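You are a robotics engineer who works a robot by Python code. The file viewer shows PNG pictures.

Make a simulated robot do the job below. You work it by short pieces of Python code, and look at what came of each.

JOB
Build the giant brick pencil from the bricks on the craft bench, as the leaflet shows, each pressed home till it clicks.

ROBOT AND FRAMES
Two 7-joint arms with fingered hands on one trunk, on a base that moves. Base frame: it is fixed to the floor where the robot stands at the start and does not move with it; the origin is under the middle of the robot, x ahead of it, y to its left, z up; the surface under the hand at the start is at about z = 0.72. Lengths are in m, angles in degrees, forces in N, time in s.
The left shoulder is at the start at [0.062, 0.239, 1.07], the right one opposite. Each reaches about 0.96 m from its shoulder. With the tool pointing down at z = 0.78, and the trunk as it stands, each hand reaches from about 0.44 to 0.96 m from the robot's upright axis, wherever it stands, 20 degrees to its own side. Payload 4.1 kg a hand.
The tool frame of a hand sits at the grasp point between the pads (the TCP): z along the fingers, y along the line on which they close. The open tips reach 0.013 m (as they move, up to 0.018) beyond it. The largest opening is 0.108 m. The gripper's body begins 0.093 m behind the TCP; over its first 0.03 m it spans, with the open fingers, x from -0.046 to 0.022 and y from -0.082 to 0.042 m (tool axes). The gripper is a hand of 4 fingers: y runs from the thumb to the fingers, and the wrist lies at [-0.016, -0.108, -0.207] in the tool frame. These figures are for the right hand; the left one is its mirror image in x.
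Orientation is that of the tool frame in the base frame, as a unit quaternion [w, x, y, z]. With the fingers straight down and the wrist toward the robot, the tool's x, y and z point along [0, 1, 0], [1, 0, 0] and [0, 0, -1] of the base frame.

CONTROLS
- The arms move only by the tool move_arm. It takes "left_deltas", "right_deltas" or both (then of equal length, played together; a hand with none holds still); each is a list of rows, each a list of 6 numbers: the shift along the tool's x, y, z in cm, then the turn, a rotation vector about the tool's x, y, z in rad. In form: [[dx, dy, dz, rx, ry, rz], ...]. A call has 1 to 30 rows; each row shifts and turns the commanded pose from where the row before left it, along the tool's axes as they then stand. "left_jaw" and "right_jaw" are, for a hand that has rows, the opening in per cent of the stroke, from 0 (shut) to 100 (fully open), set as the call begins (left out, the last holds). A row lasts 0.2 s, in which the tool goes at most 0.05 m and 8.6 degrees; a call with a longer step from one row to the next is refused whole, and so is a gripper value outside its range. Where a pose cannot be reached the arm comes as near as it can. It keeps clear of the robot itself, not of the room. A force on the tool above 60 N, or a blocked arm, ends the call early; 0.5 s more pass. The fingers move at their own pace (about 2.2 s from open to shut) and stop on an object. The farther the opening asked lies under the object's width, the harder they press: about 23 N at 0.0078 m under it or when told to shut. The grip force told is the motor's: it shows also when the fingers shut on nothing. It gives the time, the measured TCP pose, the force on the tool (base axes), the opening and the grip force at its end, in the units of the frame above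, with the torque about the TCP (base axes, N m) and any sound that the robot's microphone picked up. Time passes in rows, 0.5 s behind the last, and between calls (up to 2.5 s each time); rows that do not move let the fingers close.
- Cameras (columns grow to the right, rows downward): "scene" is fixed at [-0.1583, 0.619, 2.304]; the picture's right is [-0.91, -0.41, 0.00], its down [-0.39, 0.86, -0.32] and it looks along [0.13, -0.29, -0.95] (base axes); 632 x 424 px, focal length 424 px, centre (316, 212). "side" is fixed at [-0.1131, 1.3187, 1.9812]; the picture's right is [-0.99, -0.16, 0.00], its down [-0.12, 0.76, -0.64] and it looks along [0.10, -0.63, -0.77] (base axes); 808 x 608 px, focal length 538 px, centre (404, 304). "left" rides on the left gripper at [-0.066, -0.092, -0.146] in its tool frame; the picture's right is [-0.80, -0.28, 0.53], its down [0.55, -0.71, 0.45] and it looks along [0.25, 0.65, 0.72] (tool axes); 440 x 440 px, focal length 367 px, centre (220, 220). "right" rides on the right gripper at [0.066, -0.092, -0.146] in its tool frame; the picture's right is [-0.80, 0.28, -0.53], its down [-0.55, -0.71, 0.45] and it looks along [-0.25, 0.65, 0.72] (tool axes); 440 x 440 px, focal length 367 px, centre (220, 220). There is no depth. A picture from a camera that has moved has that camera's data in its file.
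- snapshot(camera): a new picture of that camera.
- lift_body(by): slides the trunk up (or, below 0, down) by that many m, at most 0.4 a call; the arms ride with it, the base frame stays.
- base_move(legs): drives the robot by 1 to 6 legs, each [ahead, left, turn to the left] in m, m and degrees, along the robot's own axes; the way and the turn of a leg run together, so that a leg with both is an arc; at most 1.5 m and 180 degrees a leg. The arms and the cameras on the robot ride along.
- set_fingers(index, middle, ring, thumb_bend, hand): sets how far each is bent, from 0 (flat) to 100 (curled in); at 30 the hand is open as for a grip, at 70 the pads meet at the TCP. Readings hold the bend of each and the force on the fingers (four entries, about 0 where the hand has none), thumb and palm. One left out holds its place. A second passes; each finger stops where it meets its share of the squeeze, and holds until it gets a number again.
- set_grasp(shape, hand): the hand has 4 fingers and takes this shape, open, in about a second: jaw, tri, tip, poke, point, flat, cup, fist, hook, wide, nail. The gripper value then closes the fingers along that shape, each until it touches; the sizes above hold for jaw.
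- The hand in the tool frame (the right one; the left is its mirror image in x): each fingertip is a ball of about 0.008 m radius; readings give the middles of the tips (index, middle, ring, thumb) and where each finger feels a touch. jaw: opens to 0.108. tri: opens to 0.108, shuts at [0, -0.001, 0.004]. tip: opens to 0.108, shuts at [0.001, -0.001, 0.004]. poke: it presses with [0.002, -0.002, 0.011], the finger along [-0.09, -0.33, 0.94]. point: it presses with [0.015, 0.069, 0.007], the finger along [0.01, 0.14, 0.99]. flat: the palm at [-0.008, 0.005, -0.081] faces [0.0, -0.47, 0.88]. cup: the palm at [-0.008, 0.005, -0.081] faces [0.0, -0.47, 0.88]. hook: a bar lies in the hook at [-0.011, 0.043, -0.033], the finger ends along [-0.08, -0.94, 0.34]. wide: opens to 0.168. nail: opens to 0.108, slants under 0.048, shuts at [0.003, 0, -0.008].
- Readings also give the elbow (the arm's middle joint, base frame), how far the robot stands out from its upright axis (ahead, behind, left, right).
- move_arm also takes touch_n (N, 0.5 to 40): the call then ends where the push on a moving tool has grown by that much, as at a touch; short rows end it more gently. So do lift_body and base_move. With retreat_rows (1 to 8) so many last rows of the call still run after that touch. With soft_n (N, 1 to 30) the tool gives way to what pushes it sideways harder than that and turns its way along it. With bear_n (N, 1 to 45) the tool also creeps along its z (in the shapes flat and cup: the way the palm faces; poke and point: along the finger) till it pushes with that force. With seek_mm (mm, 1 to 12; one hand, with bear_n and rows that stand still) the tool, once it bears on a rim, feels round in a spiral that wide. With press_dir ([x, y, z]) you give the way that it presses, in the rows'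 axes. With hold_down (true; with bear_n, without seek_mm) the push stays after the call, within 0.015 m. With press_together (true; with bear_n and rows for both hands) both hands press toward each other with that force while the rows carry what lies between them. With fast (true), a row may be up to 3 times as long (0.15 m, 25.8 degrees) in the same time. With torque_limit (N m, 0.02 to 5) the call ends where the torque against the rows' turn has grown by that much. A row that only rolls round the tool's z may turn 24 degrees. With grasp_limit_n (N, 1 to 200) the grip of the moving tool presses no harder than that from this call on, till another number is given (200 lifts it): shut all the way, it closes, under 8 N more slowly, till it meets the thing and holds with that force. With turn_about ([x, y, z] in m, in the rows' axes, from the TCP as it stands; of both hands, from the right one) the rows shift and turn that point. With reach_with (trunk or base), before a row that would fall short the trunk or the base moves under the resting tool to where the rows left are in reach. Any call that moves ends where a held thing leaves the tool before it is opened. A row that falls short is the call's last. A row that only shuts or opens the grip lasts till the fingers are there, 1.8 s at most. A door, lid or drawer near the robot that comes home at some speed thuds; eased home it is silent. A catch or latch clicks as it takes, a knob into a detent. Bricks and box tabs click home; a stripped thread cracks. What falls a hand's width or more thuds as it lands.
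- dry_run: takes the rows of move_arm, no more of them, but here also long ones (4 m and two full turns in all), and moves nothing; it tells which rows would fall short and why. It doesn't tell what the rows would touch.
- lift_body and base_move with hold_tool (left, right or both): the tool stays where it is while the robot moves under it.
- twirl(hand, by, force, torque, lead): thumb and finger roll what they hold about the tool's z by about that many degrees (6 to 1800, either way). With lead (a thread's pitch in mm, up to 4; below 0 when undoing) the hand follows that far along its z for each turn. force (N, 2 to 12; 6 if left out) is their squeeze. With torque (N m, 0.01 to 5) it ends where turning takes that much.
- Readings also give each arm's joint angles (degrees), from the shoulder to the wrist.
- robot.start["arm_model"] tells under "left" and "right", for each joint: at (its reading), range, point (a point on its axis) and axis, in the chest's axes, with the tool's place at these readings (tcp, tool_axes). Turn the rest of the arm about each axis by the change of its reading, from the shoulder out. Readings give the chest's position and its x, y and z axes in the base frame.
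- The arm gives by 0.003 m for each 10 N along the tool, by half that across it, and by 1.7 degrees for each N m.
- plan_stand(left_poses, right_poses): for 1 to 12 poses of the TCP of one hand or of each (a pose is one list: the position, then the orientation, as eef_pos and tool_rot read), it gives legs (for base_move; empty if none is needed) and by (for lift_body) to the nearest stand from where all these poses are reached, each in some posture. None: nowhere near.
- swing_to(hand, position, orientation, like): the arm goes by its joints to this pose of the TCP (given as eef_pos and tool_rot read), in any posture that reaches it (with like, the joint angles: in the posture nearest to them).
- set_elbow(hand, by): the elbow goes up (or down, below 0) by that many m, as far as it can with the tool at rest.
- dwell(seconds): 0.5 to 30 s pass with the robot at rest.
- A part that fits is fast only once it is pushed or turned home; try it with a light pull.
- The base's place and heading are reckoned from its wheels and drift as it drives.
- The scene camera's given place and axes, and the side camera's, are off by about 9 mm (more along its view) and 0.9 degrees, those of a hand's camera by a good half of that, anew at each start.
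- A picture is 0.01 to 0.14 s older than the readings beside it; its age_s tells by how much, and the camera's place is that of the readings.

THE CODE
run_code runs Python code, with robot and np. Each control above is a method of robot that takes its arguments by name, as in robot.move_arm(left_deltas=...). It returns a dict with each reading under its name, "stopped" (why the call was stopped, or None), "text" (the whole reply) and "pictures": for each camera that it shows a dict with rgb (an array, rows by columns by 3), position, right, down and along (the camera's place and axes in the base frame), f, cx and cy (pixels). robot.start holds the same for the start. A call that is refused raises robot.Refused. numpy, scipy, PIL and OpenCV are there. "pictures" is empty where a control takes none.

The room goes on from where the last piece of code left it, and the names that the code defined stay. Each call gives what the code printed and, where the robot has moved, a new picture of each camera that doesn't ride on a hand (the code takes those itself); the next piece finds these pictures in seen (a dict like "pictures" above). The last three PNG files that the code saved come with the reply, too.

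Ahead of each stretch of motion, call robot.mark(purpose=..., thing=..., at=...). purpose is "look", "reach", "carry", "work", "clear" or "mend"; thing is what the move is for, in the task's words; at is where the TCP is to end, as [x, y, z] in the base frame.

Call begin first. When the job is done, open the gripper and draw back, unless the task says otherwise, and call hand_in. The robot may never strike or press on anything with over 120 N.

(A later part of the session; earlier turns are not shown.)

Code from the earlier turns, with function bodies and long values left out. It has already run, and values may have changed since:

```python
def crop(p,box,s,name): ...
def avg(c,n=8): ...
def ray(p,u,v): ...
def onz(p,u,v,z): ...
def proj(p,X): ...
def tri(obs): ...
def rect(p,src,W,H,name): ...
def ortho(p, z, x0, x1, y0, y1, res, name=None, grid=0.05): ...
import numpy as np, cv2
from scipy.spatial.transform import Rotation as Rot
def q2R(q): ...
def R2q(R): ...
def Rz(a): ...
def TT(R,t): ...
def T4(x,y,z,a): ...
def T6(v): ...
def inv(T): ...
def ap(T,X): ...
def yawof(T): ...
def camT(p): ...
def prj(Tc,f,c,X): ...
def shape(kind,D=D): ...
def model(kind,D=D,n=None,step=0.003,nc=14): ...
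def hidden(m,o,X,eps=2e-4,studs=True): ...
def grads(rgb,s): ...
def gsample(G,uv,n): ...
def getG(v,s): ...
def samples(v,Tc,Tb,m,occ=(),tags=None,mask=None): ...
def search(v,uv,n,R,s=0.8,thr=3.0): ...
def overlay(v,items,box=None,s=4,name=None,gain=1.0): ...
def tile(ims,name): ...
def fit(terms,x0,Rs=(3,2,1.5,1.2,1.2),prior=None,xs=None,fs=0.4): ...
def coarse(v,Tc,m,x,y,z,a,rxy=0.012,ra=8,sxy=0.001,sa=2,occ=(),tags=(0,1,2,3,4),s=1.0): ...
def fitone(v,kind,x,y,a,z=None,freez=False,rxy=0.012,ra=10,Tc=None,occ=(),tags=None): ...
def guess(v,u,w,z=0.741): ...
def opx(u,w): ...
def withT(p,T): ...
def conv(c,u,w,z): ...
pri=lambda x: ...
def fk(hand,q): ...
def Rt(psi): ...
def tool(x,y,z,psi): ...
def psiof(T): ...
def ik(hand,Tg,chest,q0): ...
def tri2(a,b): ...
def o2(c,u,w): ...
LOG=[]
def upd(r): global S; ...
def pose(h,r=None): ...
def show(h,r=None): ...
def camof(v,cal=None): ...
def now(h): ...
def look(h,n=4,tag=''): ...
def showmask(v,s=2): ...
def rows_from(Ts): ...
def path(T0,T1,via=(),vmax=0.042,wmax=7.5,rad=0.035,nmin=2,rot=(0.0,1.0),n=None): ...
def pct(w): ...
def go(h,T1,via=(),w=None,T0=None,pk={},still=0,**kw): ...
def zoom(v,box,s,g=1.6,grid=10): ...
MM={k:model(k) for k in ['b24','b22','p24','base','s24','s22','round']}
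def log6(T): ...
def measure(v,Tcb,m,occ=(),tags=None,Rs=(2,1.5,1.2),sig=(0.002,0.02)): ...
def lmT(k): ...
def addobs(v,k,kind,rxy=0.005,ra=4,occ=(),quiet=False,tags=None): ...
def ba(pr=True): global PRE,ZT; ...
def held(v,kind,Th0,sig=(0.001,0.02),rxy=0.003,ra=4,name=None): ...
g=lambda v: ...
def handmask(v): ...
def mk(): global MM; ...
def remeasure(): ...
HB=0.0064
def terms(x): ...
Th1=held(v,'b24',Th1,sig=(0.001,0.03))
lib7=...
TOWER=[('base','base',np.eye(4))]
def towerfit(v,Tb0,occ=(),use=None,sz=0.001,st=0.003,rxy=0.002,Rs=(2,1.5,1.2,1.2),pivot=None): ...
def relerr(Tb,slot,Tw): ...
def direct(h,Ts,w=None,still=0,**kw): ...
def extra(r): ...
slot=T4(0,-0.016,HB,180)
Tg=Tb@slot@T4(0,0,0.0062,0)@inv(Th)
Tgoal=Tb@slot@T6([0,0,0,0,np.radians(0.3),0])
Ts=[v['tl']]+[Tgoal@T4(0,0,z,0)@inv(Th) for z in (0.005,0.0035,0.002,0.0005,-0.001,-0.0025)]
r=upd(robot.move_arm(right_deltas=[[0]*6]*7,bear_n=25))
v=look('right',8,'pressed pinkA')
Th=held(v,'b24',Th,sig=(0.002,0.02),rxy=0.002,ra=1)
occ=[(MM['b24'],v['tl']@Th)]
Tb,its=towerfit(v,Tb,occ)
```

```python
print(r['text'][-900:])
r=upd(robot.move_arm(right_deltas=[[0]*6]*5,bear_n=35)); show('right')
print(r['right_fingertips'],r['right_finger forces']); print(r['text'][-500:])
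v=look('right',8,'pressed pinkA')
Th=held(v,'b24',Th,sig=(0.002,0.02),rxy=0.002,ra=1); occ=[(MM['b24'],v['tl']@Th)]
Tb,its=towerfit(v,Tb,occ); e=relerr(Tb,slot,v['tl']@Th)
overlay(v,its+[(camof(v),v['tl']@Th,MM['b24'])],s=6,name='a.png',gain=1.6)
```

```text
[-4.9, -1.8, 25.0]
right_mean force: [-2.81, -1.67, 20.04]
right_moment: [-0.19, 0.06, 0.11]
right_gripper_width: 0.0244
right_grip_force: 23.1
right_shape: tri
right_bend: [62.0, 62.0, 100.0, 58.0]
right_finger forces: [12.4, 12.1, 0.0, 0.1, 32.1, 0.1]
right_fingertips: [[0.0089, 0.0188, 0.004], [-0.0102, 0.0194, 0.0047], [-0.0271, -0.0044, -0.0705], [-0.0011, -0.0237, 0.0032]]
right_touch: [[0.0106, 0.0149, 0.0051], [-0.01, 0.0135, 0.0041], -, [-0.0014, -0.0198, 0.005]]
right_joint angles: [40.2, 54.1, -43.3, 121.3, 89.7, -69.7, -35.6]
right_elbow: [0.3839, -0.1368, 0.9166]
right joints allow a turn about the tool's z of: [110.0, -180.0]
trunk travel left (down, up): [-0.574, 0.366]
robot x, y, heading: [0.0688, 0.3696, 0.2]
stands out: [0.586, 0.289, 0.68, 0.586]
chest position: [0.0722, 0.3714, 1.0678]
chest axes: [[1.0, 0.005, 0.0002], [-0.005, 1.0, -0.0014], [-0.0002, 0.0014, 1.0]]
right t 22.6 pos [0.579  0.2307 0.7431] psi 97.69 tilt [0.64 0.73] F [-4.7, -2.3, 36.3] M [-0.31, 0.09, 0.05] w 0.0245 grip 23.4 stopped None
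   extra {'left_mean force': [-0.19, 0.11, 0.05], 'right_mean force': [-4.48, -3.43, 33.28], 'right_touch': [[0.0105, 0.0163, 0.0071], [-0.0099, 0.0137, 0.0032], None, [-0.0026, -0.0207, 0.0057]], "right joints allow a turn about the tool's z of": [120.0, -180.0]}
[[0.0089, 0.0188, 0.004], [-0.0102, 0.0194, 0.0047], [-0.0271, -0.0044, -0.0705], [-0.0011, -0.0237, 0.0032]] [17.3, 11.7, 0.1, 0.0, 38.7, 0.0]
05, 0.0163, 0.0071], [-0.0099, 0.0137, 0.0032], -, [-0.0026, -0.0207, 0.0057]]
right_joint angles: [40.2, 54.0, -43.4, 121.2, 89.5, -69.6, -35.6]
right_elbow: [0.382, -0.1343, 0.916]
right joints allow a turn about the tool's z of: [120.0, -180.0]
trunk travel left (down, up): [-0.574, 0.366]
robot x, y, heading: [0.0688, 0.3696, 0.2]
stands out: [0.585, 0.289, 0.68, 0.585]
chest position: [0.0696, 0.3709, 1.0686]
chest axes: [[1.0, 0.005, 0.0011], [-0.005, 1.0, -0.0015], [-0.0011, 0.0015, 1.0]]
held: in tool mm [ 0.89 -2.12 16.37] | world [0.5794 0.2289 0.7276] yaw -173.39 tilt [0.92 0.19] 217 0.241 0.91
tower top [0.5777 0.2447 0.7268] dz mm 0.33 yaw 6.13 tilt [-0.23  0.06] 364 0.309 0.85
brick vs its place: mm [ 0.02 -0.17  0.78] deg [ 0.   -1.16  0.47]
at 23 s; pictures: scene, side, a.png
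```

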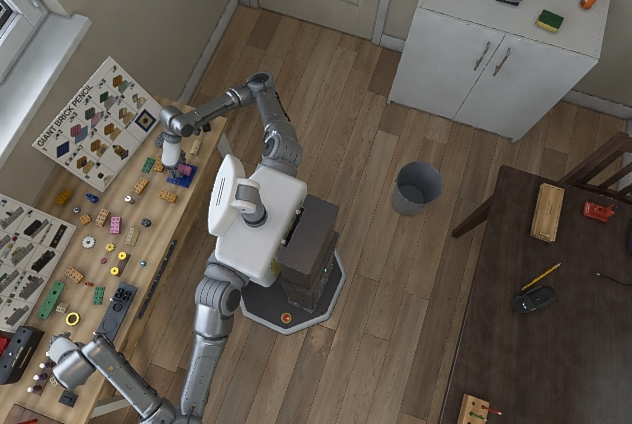

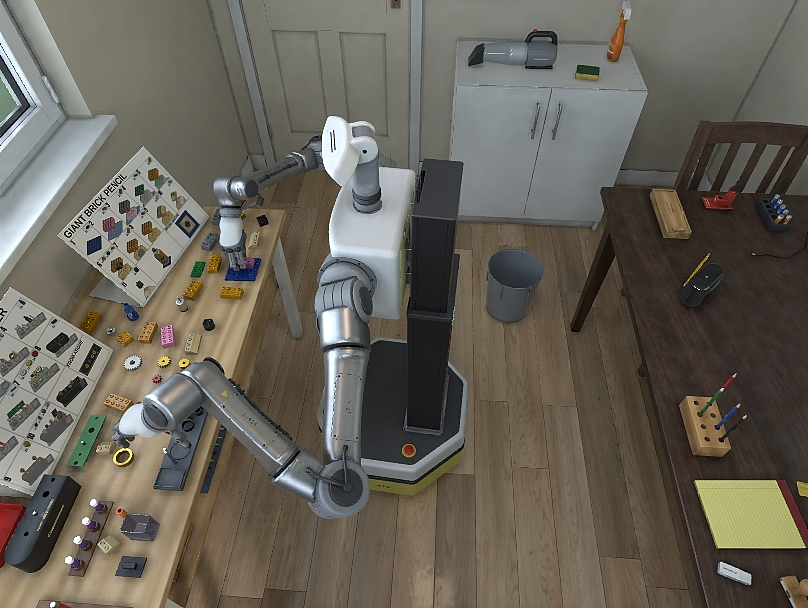

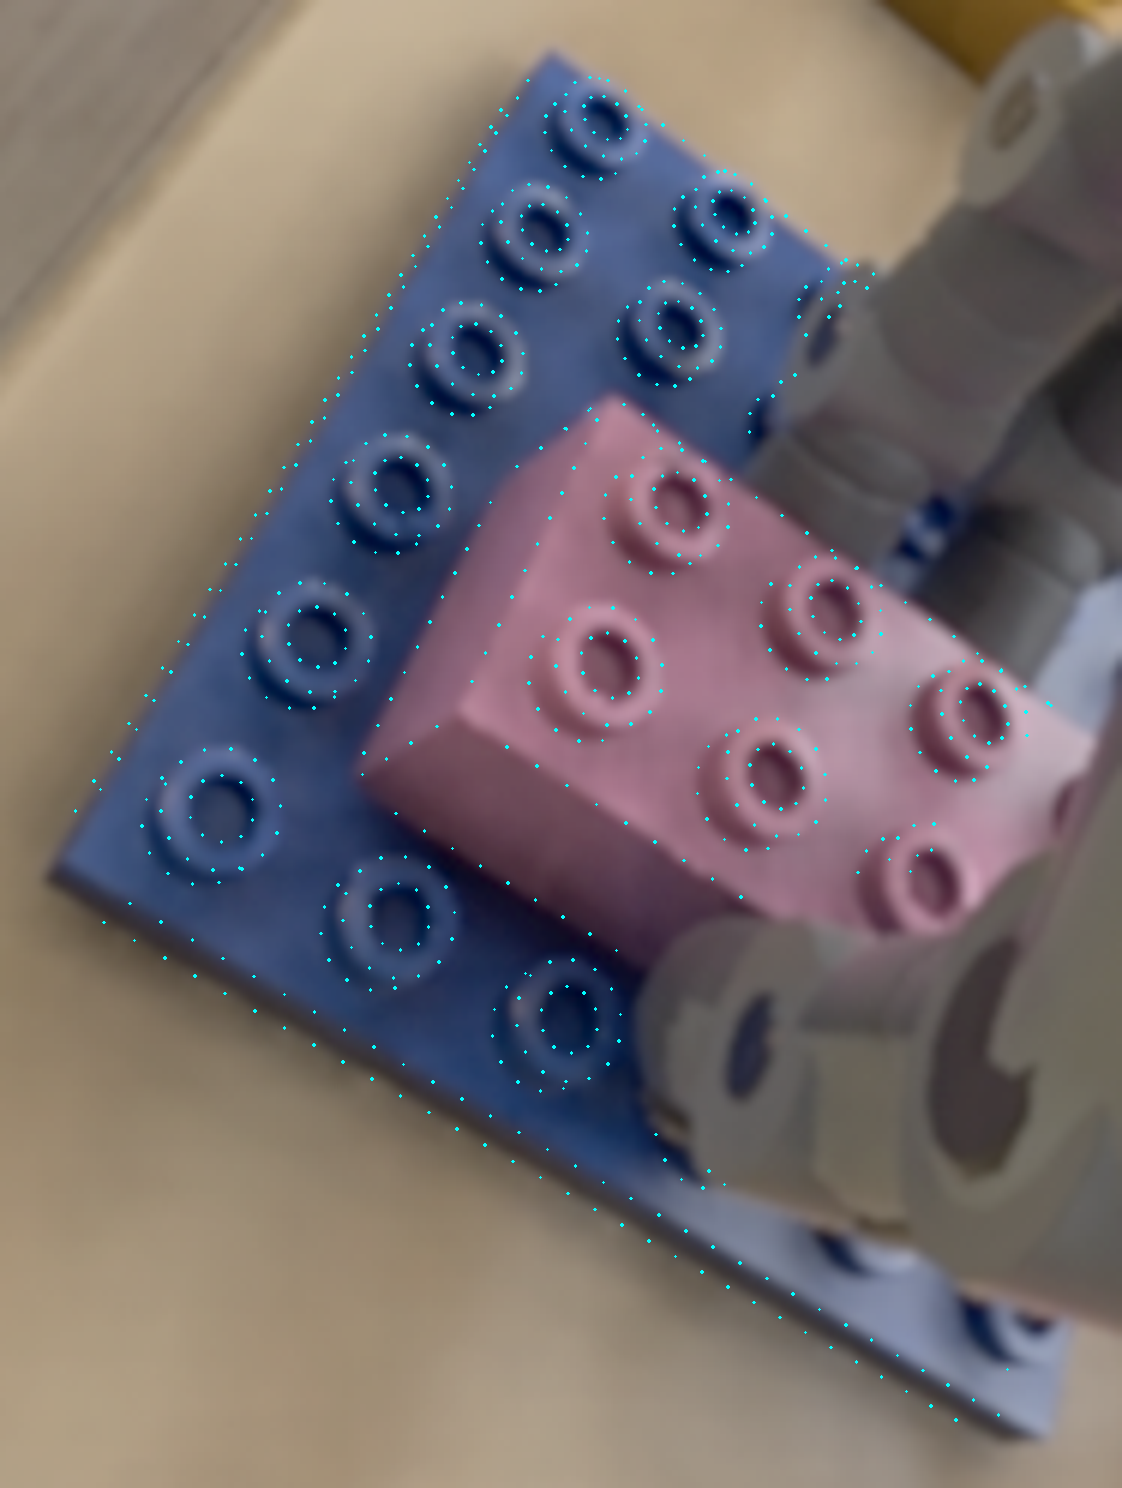

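```python
T0=v['tl']
Tup=Tb@slot@T4(0,0,0.0008,0)@inv(TT(Th[:3,:3],[0.0,-0.001,0.0205])); Tup=tool(*Tup[:3,3],psiof(T0))
print((log6(inv(T0)@Tup)*[1e3,1e3,1e3,57.3,57.3,57.3]).round(2))
robot.mark(purpose='mend',thing='first pink brick',at=list(Tup[:3,3]))
r=direct('right',[T0,T0,Tup],w=0.037)
v=look('right',4,'regrip pinkA'); print(r['right_fingertips'])
Th_=held(v,'b24',inv(v['tl'])@Tb@slot,sig=(0.002,0.02),rxy=0.002,ra=1); occ=[(MM['b24'],v['tl']@Th_)]
Tb,its=towerfit(v,Tb,occ); e=relerr(Tb,slot,v['tl']@Th_)
```

```text
[ 1.29 -1.28 -4.15  0.69  0.6  -0.  ]
right rows 2 t 24.3 pos [0.5809 0.2286 0.7419] psi 97.49 tilt [0.19 0.92] F [3.5, -2.5, 21.8] M [0.16, 0.07, 0.01] w 0.039 stop None
   extra {'right_touch': [[0.0092, 0.0272, 0.0118], [-0.01, 0.0179, 0.0082], None, [-0.0073, -0.0293, 0.0114]]}
[[0.0094, 0.0265, 0.0036], [-0.0104, 0.0218, 0.0021], [-0.0264, -0.0073, -0.0628], [-0.0022, -0.0283, 0.0029]]
held: in tool mm [-0.87 -1.12 14.3 ] | world [0.5819 0.2279 0.7276] yaw -174.1 tilt [ 0.67 -0.1 ] 217 0.268 0.91
tower top [0.5803 0.2434 0.7269] dz mm 0.05 yaw 5.56 tilt [-0.22  0.08] 341 0.342 0.76
brick vs its place: mm [-0.11 -0.36  0.69] deg [-0.27 -0.86  0.34]
at 24 s; pictures: scene, side
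```

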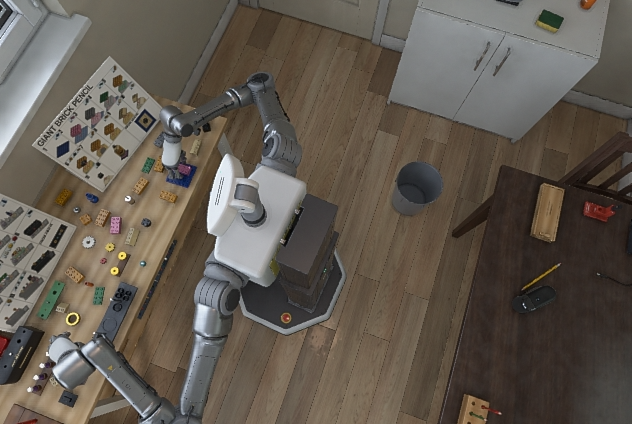

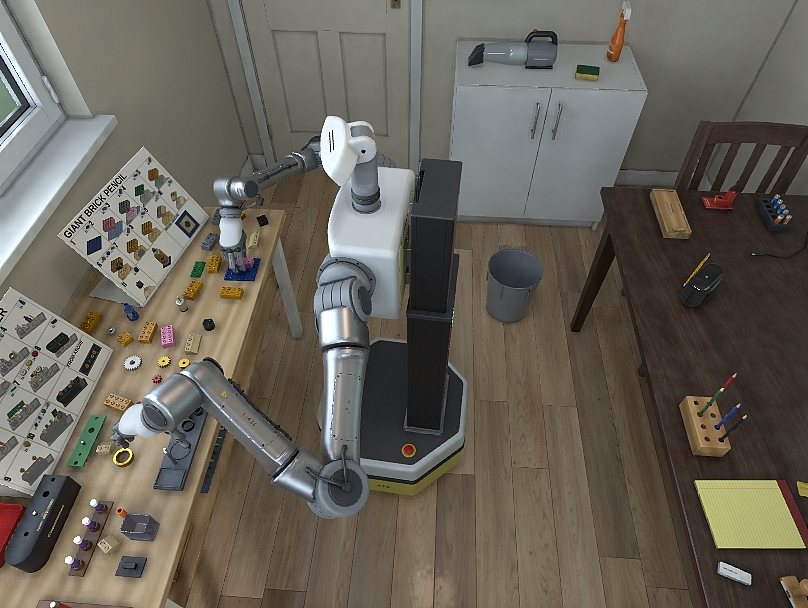

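```python
T0=v['tl']
T1=T4(0,0,0.0125,0)@T0@TT(np.eye(3),[-0.0005,0,0])
r=direct('right',path(T0,T1,n=2))
v=look('right',4,'regrip pinkA'); print(r['right_fingertips'])
Th_=held(v,'b24',inv(v['tl'])@Tb@slot@T4(0,0,0.0007,0),sig=(0.002,0.02),rxy=0.003,ra=1); occ=[(MM['b24'],v['tl']@Th_)]
Tb,its=towerfit(v,Tb,occ); e=relerr(Tb,slot,v['tl']@Th_)
overlay(v,its+[(camof(v),v['tl']@Th_,MM['b24'])],s=6,name='a.png',gain=1.6)
```

```text
right rows 2 t 25.2 pos [0.5793 0.2283 0.7444] psi 97.54 tilt [-0.34  0.45] F [-0.2, 0.5, -1.2] M [-0.01, 0.02, 0.01] w 0.0357 stop None
[[0.0082, 0.0259, 0.0042], [-0.0105, 0.0256, 0.0043], [-0.0264, -0.0065, -0.0706], [-0.0015, -0.0229, 0.0031]]
held: in tool mm [-1.16  1.24 17.02] | world [0.5802 0.2298 0.7274] yaw -171.95 tilt [0.67 0.13] 215 0.259 0.91
tower top [0.578  0.2454 0.7266] dz mm -0.23 yaw 7.66 tilt [-0.21  0.15] 333 0.338 0.83
brick vs its place: mm [-0.13 -0.33  0.69] deg [-0.14 -0.86  0.39]
at 25 s; pictures: scene, side, a.png
```

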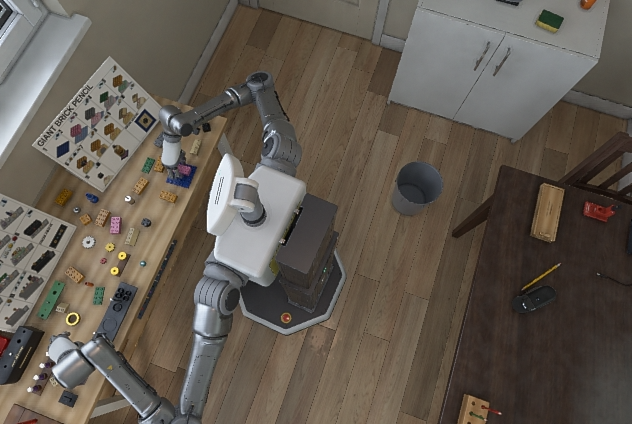

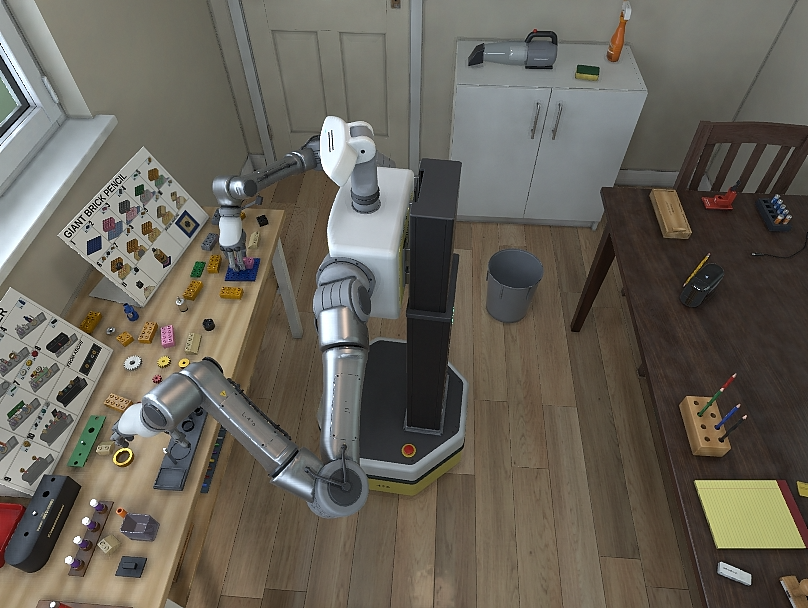

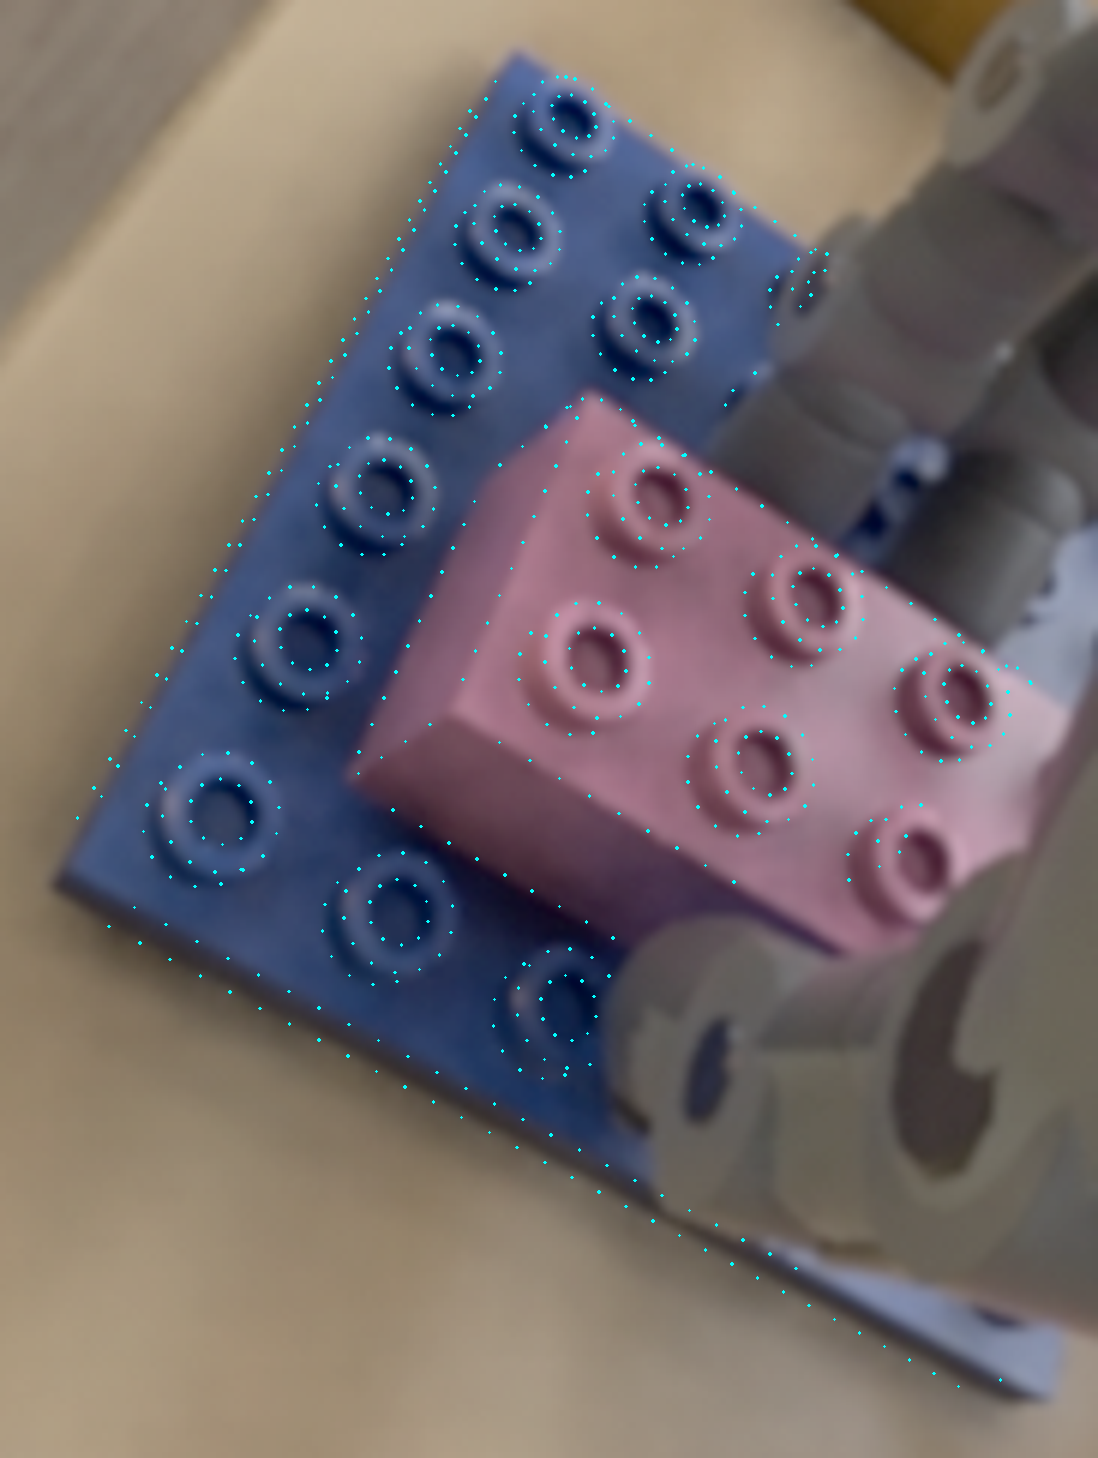

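```python
T0=v['tl']; T1=T0@TT(Rot.from_rotvec([0,0,np.radians(-2.0)]).as_matrix(),[-0.0005,0.0008,-0.0036])
r=direct('right',[T0,T1])
robot.mark(purpose='work',thing='first pink brick',at=list(T1[:3,3]-[0,0,0.001]))
r=upd(robot.move_arm(right_deltas=[[0]*6]*5,right_jaw=0)); print(r['right_finger forces'],r['time_s'])
r=upd(robot.move_arm(right_deltas=[[0]*6]*7,bear_n=35)); show('right'); 
print(r['right_fingertips'],r['right_finger forces']); print(r['text'][-300:])
v=look('right',8,'pressed pinkA')
Th=held(v,'b24',inv(v['tl'])@Tb@slot,sig=(0.002,0.02),rxy=0.003,ra=3); occ=[(MM['b24'],v['tl']@Th)]
Tb,its=towerfit(v,v['tl']@Th@inv(slot) if False else Tb,occ,rxy=0.003); e=relerr(Tb,slot,v['tl']@Th)
overlay(v,its+[(camof(v),v['tl']@Th,MM['b24'])],s=6,name='a.png',gain=1.6)
```

```text
right rows 1 t 25.9 pos [0.58   0.2282 0.7455] psi 97.59 tilt [-0.4   0.47] F [0.7, 0.0, -0.3] M [0.0, 0.0, 0.02] w 0.0354 stop stopped in row 1 (right hand): the held thing left the tool; the commanded pose is now the measured one
   extra {'stopped in row 1 (right hand)': 'the held thing left the tool; the commanded pose is now the measured one'}
[10.6, 10.8, 0.1, 0.1, 21.4, 0.0] 27.6
right t 29.5 pos [0.5787 0.2285 0.7427] psi 97.57 tilt [0.1  0.24] F [-5.1, -4.4, 34.2] M [-0.11, 0.04, 0.07] w 0.0274 grip 22.8 stopped None
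   extra {'left_mean force': [0.05, 0.11, 0.2], 'right_mean force': [-3.77, -3.56, 27.95], 'right_touch': [[0.0093, 0.0194, 0.0079], [-0.0109, 0.0159, 0.0041], None, [-0.0022, -0.0183, 0.0061]], "right joints allow a turn about the tool's z of": [120.0, -180.0]}
[[0.0086, 0.0207, 0.0044], [-0.0103, 0.0215, 0.0041], [-0.0268, -0.0045, -0.071], [-0.0005, -0.0198, 0.003]] [19.4, 10.8, 0.1, 0.0, 40.9, 0.1]
low a turn about the tool's z of: [120.0, -180.0]
trunk travel left (down, up): [-0.574, 0.366]
robot x, y, heading: [0.0688, 0.3696, 0.2]
stands out: [0.588, 0.289, 0.68, 0.585]
chest position: [0.0709, 0.3716, 1.0667]
chest axes: [[1.0, 0.005, 0.001], [-0.005, 1.0, -0.0013], [-0.001, 0.0013, 1.0]]
held: in tool mm [-0.8   0.2  16.08] | world [0.5806 0.2291 0.7268] yaw -172.72 tilt [0.79 0.2 ] 201 0.238 0.91
tower top [0.5786 0.2447 0.7263] dz mm -0.29 yaw 6.97 tilt [-0.27  0.18] 367 0.327 0.83
brick vs its place: mm [-0.12 -0.31  0.42] deg [-0.12 -1.05  0.31]
at 29 s; pictures: scene, side, a.png
```

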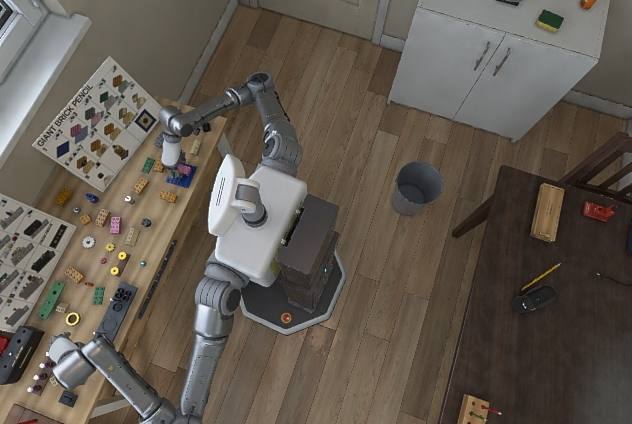

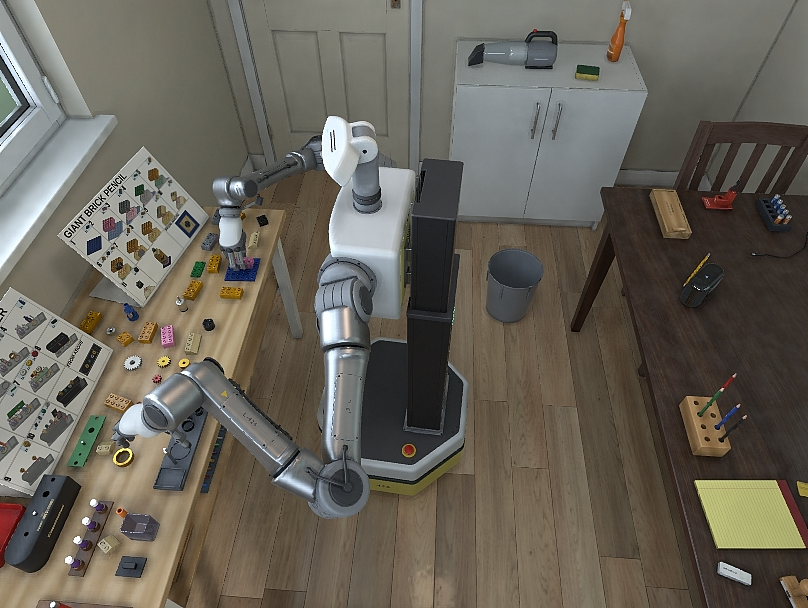

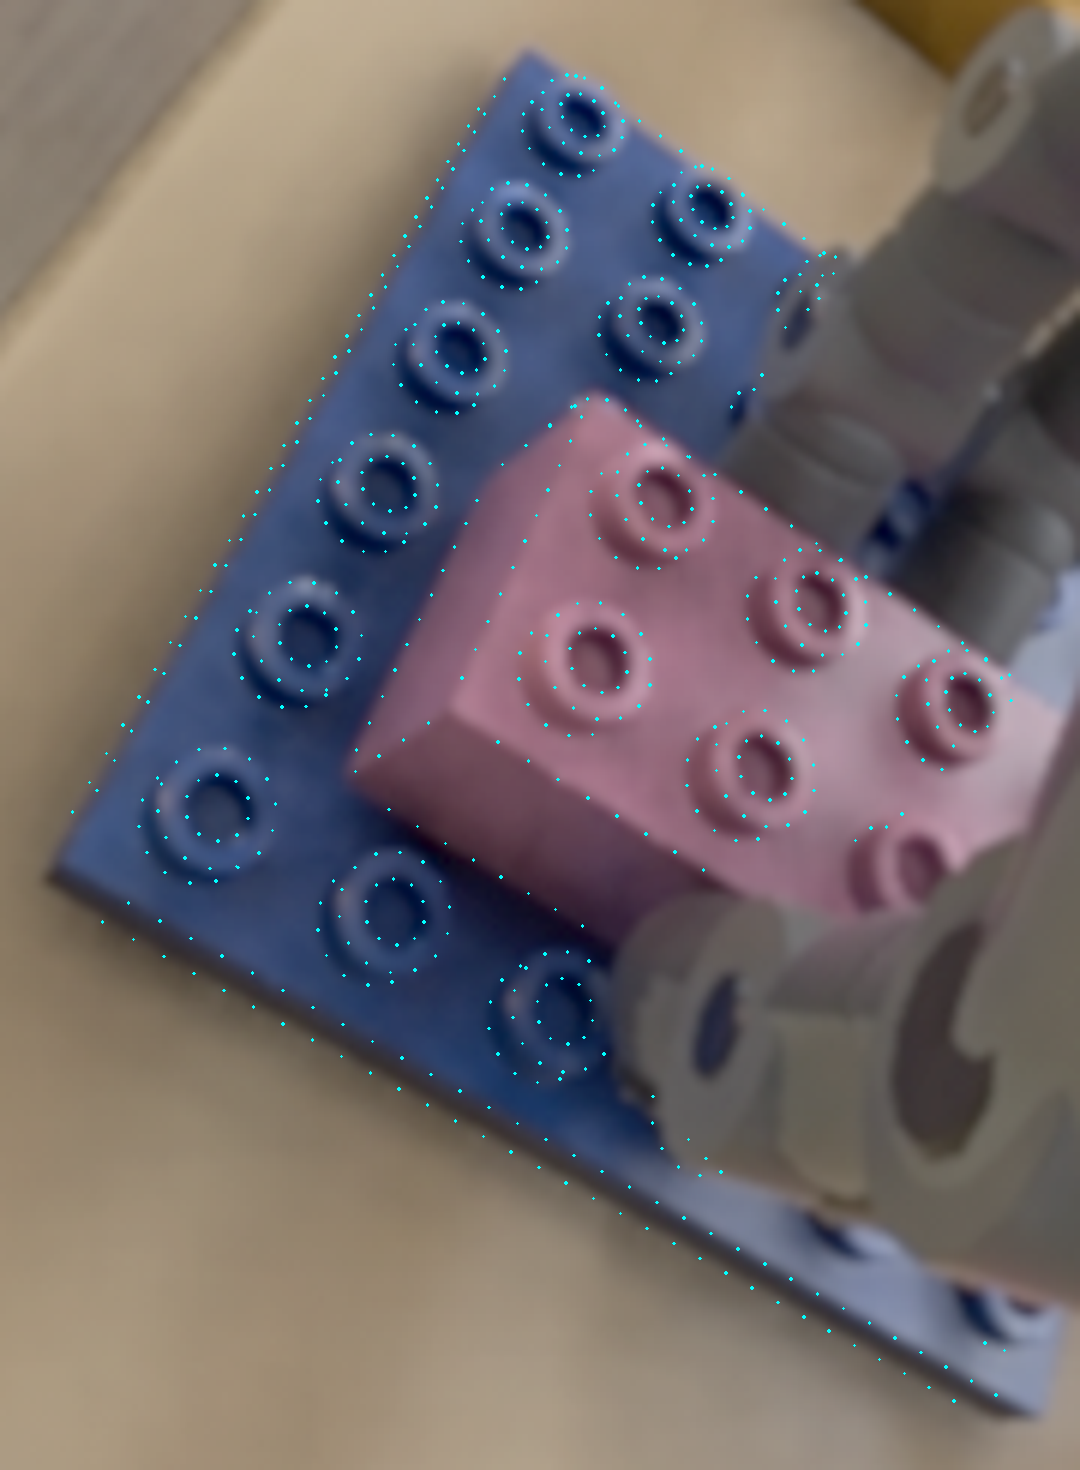

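```python
for i,l in enumerate(LOG):
    t=l['text']; print(i,l['time_s'],[k for k in l if k not in robot.start and 'mean' not in k and 'joints allow' not in k and 'touch' not in k],'click' in t,'sound' in t,'heard' in t)
print(LOG[-1]['text'])
```

```text
0 4.7 [] False False False
1 7.5 [] False False False
2 8.4 [] False False False
3 10.1 [] False False False
4 12.1 [] False False False
5 13.4 [] False False False
6 16.7 [] False False False
7 17.6 [] False False False
8 19.2 ['stopped in row 5 (right hand)'] False False False
9 21.1 [] False False False
10 22.6 [] False False False
11 24.3 [] False False False
12 25.2 [] False False False
13 25.9 ['stopped in row 1 (right hand)'] False False False
14 27.6 [] False False False
15 29.5 [] False False False
time_s: 29.5
left_eef_pos: [0.4697, 0.9134, 0.9383]
left_tool_rot: [0.0, 0.705, 0.709, -0.001]
left_ft_force: [0.1, -0.3, -0.8]
left_mean force: [0.05, 0.11, 0.2]
left_moment: [0.02, 0.01, -0.01]
left_gripper_width: 0.1076
left_grip_force: 0.1
left_shape: jaw
left_bend: [30.0, 30.0, 30.0, 30.0]
left_finger forces: [0.0, 0.1, 0.1, 0.1, 0.1, 0.1]
left_fingertips: [[-0.0094, 0.061, 0.0049], [0.0097, 0.061, 0.0042], [0.0283, 0.0623, 0.0009], [0.0067, -0.0609, 0.0021]]
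left_joint angles: [-22.5, 70.4, 46.1, 134.3, 77.5, -85.1, 24.4]
left_elbow: [0.0699, 0.9739, 0.9714]
right_eef_pos: [0.5787, 0.2285, 0.7427]
right_tool_rot: [0.001, -0.066, 0.998, 0.002]
right_ft_force: [-5.1, -4.4, 34.2]
right_mean force: [-3.77, -3.56, 27.95]
right_moment: [-0.11, 0.04, 0.07]
right_gripper_width: 0.0274
right_grip_force: 22.8
right_shape: tri
right_bend: [60.0, 60.0, 100.0, 60.0]
right_finger forces: [19.4, 10.8, 0.1, 0.0, 40.9, 0.1]
right_fingertips: [[0.0086, 0.0207, 0.0044], [-0.0103, 0.0215, 0.0041], [-0.0268, -0.0045, -0.071], [-0.0005, -0.0198, 0.003]]
right_touch: [[0.0093, 0.0194, 0.0079], [-0.0109, 0.0159, 0.0041], -, [-0.0022, -0.0183, 0.0061]]
right_joint angles: [40.6, 53.9, -43.6, 120.8, 89.8, -70.1, -35.4]
right_elbow: [0.3822, -0.1353, 0.9152]
right joints allow a turn about the tool's z of: [120.0, -180.0]
trunk travel left (down, up): [-0.574, 0.366]
robot x, y, heading: [0.0688, 0.3696, 0.2]
stands out: [0.588, 0.289, 0.68, 0.585]
chest position: [0.0709, 0.3716, 1.0667]
chest axes: [[1.0, 0.005, 0.001], [-0.005, 1.0, -0.0013], [-0.001, 0.0013, 1.0]]
at 29 s; pictures: none, as the robot has not moved
```

```python
KZ=0.00045
T0=v['tl']; Tcmd=T4(0.0007,0.0007,-KZ*34,0)@T0
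Tw=v['tl']@Th
Ttop=tool(Tw[0,3],Tw[1,3],Tw[2,3]+0.0385,yawof(Tw)-90+360)@TT(np.eye(3),[0.0,-0.0005,0])
robot.mark(purpose='work',thing='first pink brick',at=list(Ttop[:3,3]-[0,0,0.003]))
r=direct('right',[Tcmd,T4(0,0,0.001,0)@T0,T4(0,0,0.012,0)@T0,Ttop],w=0.044)
if r['stopped'] is None:
    v=look('right',4,'over pinkA')
    Th=held(v,'b24',inv(v['tl'])@Tw,sig=(0.002,0.02),rxy=0.003,ra=3); occ=[(MM['b24'],v['tl']@Th)]
    Tb,its=towerfit(v,Tb,occ,rxy=0.003); e=relerr(Tb,slot,v['tl']@Th)
    overlay(v,its+[(camof(v),v['tl']@Th,MM['b24'])],s=6,name='a.png',gain=1.6)
```

```text
right rows 3 t 30.6 pos [0.579  0.2274 0.7669] psi 97.15 tilt [-0.22  0.09] F [0.4, 0.8, 0.3] M [0.01, 0.04, 0.02] w 0.0445 stop None
held: in tool mm [-2.57 -1.8  40.07] | world [0.5816 0.226  0.7269] yaw -169.53 tilt [ 0.49 -0.78] 110 0.455 0.64
tower top [0.5805 0.241  0.7278] dz mm 1.41 yaw 6.69 tilt [-0.21  0.14] 252 0.394 0.68
brick vs its place: mm [ 0.65 -0.95 -0.94] deg [-1.01 -0.56  3.78]
at 31 s; pictures: scene, side, a.png
```

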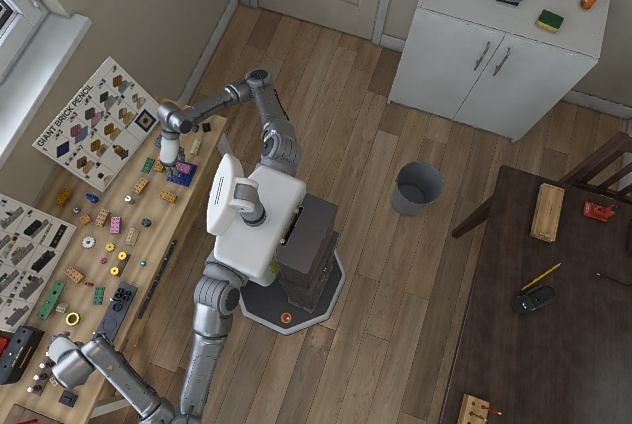

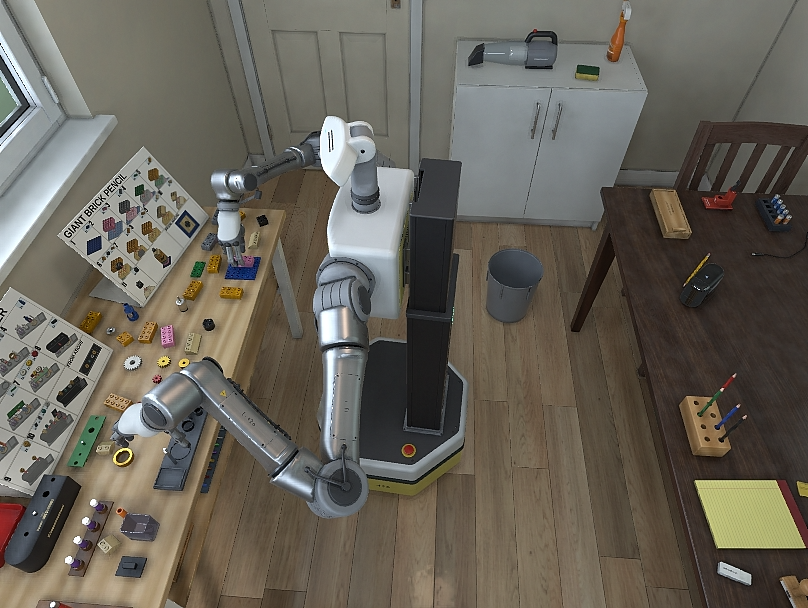

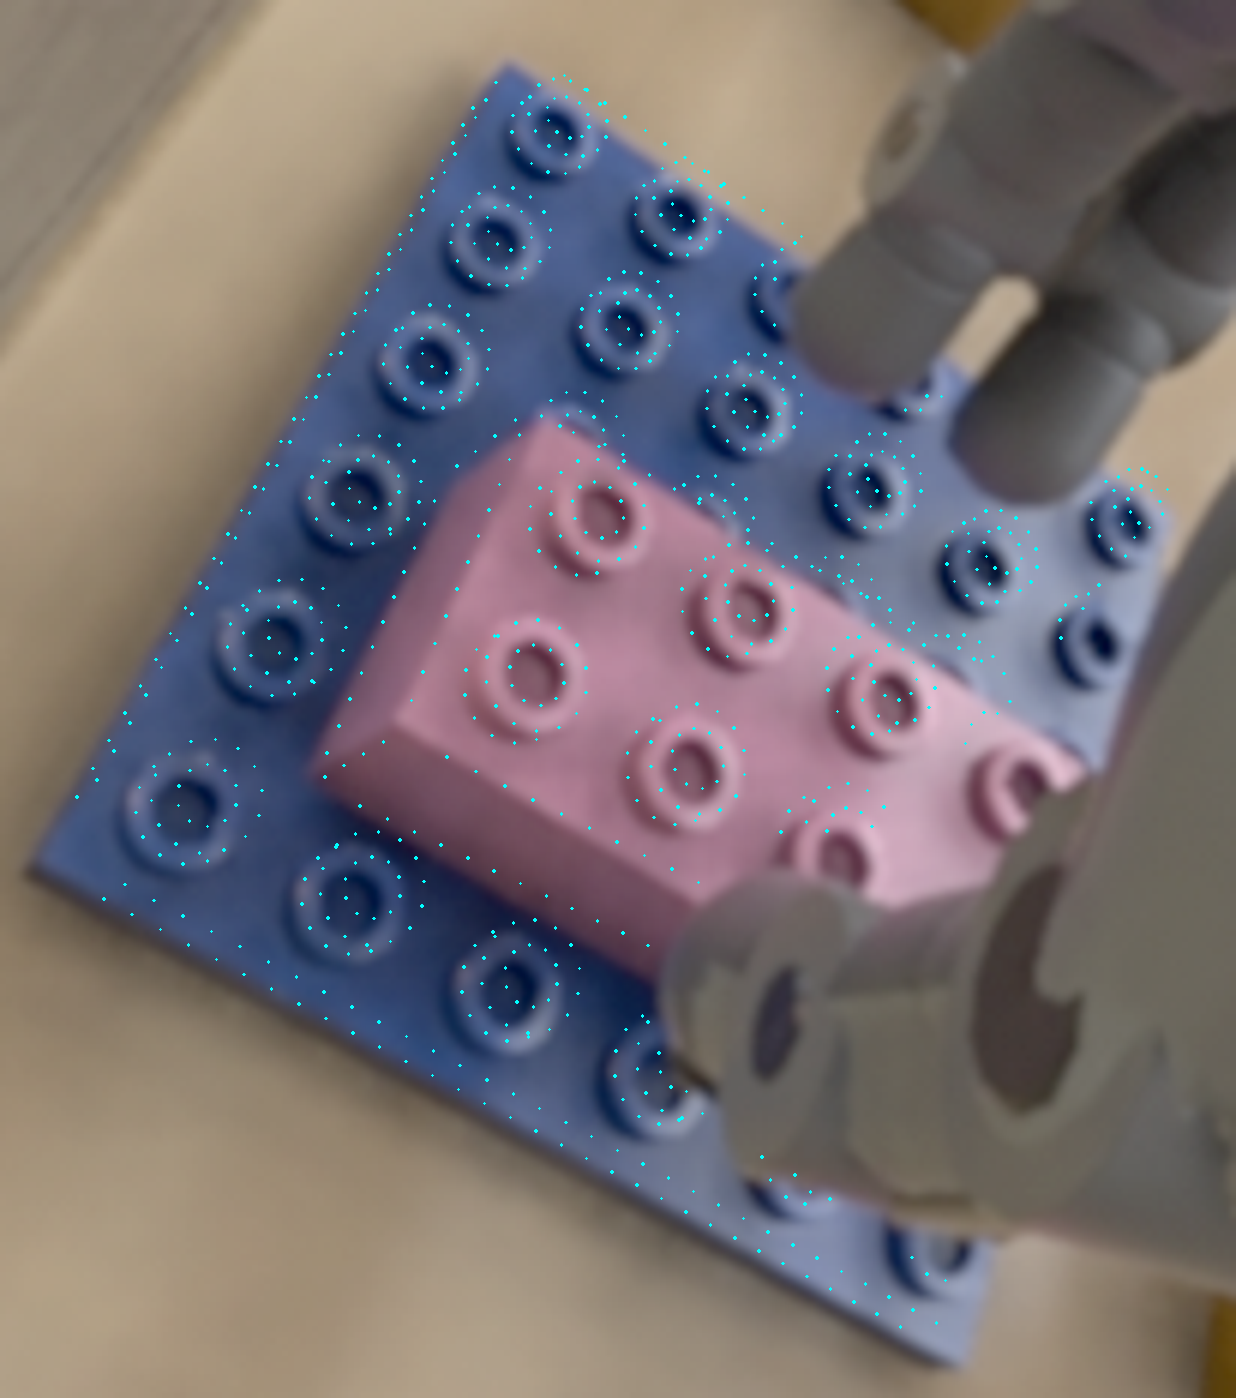

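```python
def towerfit(v,Tb0,occ=(),use=None,sz=0.001,st=0.003,rxy=0.004,ra=2,Rs=(2,1.5,1.2,1.2),quiet=False):
    Tc=camof(v); items=[t for t in TOWER if use is None or t[0] in use]
    zt=max(t[2][2,3]+MM[t[1]]['h'] for t in items); Pv=T4(0,0,zt,0)
    def terms(q,Tb0):
        Tb=Tb0@Pv@T6(q)@inv(Pv)
        return [(v,Tc,Tb@t[2],MM[t[1]],list(occ)+[(MM[o[1]],Tb@o[2]) for o in TOWER if o[0]!=t[0] and o[2][2,3]>=t[2][2,3]-1e-4],(0,2,3,4,5) if t[1] in('base','p24') else None) for t in items]
    if rxy:
        G=getG(v,1.0); g=np.arange(-rxy,rxy+1e-9,0.0005); dx,dy=[a.ravel() for a in np.meshgrid(g,g)]; Xs=[];Ns=[]
        for (_,_,Tb,m,oc,tg) in terms(np.zeros(6),Tb0):
            i,uv,n=samples(v,Tc,Tb,m,oc,tg); Xs.append(ap(Tb,m['P'][i]));Ns.append(n)
        X=np.concatenate(Xs);n=np.concatenate(Ns)
        if len(X)>400: k=np.linspace(0,len(X)-1,400).astype(int);X=X[k];n=n[k]
        best=(-1,)
        for a in np.arange(-ra,ra+.01,1.0):
            A=Tb0@T4(0,0,0,a)@inv(Tb0); uv=prj(Tc,v['f'],(220,220),ap(A,X)[None]+np.stack([dx,dy,0*dx],1)[:,None,:])
            sc=np.sqrt(np.minimum(gsample(G,uv,np.broadcast_to(n,uv.shape)),25)).mean(1);k=sc.argmax()
            if sc[k]>best[0]: best=(sc[k],T4(dx[k],dy[k],0,0)@A)
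        Tb0=best[1]@Tb0
    w=np.r_[1/0.003,1/0.003,1/sz,1/st,1/st,1/0.05]*0.8
    x,info=fit(lambda q:terms(q,Tb0),np.zeros(6),Rs=Rs,prior=lambda q:q*w,xs=[1e-3]*3+[1e-2]*3)
    Tb=Tb0@Pv@T6(x)@inv(Pv); Tt=Tb@Pv
    if not quiet: print('tower top',Tt[:3,3].round(4),'dz mm',round(x[2]*1000,2),'yaw',round(yawof(Tb),2),'tilt',np.degrees(Tb[:2,2]).round(2),info['n'],info['med'],info['inl'])
    return Tb,[t[1:5] for t in terms(x,Tb0)]
ZB=0.7265-HB
def flat(Tb,zt=0.0):
    c=(Tb@T4(0,0,zt,0))[:3,3]; return T4(c[0],c[1],ZB,yawof(Tb))
Tb=T4(0.579,0.243,ZB,7)
Th=held(v,'b24',inv(v['tl'])@Tb@slot,sig=(0.002,0.02),rxy=0.007,ra=5); occ=[(MM['b24'],v['tl']@Th)]
Tb,its=towerfit(v,flat(v['tl']@Th@inv(slot)),occ,rxy=0.003); e=relerr(Tb,slot,v['tl']@Th)
overlay(v,its+[(camof(v),v['tl']@Th,MM['b24'])],s=6,name='a.png',gain=1.6)
```

```text
held: in tool mm [-2.36 -4.82 38.88] | world [0.5818 0.223  0.728 ] yaw -173.65 tilt [0.72 0.53] 215 0.219 0.89
tower top [0.5802 0.2391 0.7268] dz mm 0.33 yaw 6.24 tilt [-0.16  0.03] 559 0.342 0.77
brick vs its place: mm [0.11 0.21 1.21] deg [ 0.4  -0.94  0.11]
at 31 s; pictures: a.png
```

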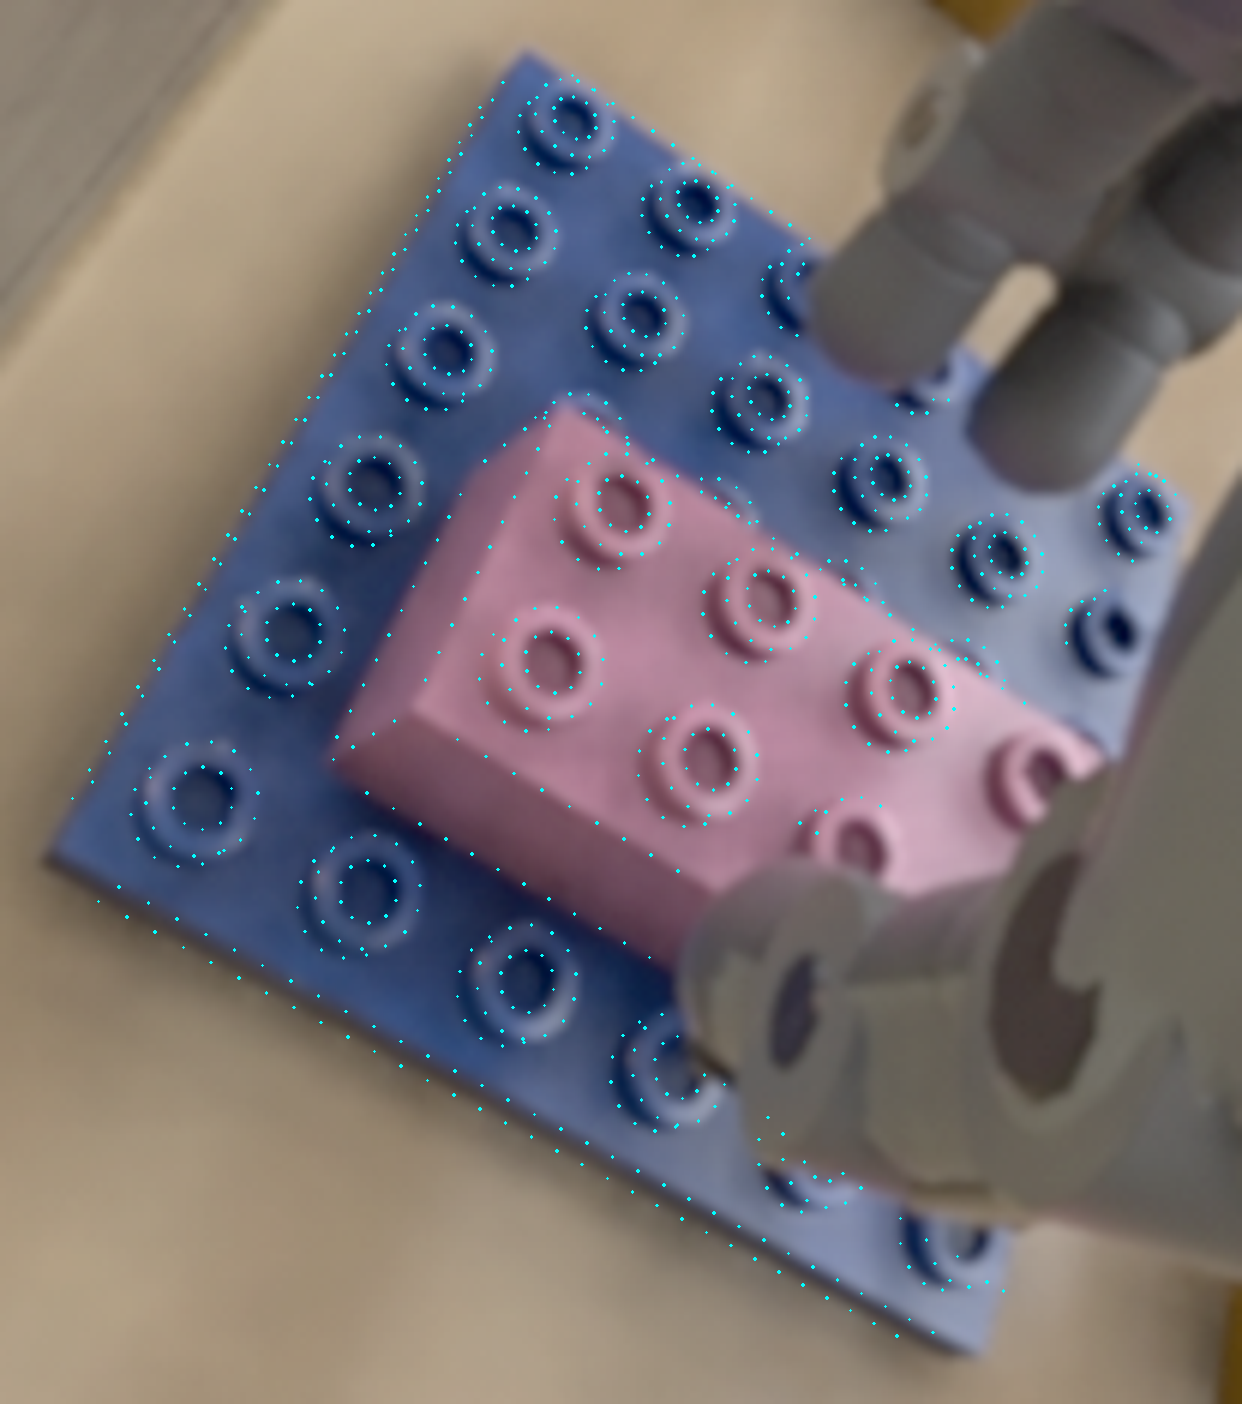

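```python
T0=v['tl']; T1=T0@TT(Rot.from_rotvec([0,0,np.radians(0.8)]).as_matrix(),[-0.0012,-0.0050,0])
r=direct('right',[T0,T1],w=0,still=9,bear_n=35)
print(r['right_fingertips'],r['right_finger forces']); print(r['text'][-200:])
v=look('right',6,'top press pinkA')
Th=held(v,'b24',inv(v['tl'])@Tb@slot,sig=(0.002,0.02),rxy=0.004,ra=3); occ=[(MM['b24'],v['tl']@Th)]
Tb,its=towerfit(v,Tb,occ,rxy=0.004); e=relerr(Tb,slot,v['tl']@Th)
overlay(v,its+[(camof(v),v['tl']@Th,MM['b24'])],s=6,name='a.png',gain=1.6)
```

```text
right rows 10 t 33.1 pos [0.5818 0.2234 0.7629] psi 96.35 tilt [-0.06  0.34] F [-0.3, 1.9, 28.1] M [0.05, 0.17, -0.06] w 0.0001 stop None
   extra {'left_mean force': [0.03, 0.07, 0.03], 'right_mean force': [-0.14, 0.36, 7.5], 'right_touch': [[0.0076, 0.0054, 0.0121], None, None, [-0.0007, -0.0109, 0.0125]], 'heard': 'click'}
[[0.01, 0.0022, 0.0043], [-0.01, 0.0008, 0.0028], [-0.0277, -0.0069, -0.0632], [0.0008, -0.009, 0.003]] [24.3, 0.0, 0.0, 0.0, 11.2, 0.0]
 [0.0688, 0.3696, 0.2]
stands out: [0.586, 0.289, 0.68, 0.59]
chest position: [0.0725, 0.3708, 1.0677]
chest axes: [[1.0, 0.0051, 0.0001], [-0.0051, 1.0, -0.0018], [-0.0001, 0.0018, 1.0]]
heard: click
held: in tool mm [-0.67 -1.58 36.87] | world [0.5826 0.2221 0.726 ] yaw -173.72 tilt [0.19 0.15] 138 0.237 0.88
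tower top [0.5809 0.2381 0.7263] dz mm -0.52 yaw 6.25 tilt [-0.21  0.05] 506 0.329 0.79
brick vs its place: mm [ 0.03  0.07 -0.29] deg [ 0.06 -0.41  0.03]
at 33 s; pictures: scene, side, a.png
```

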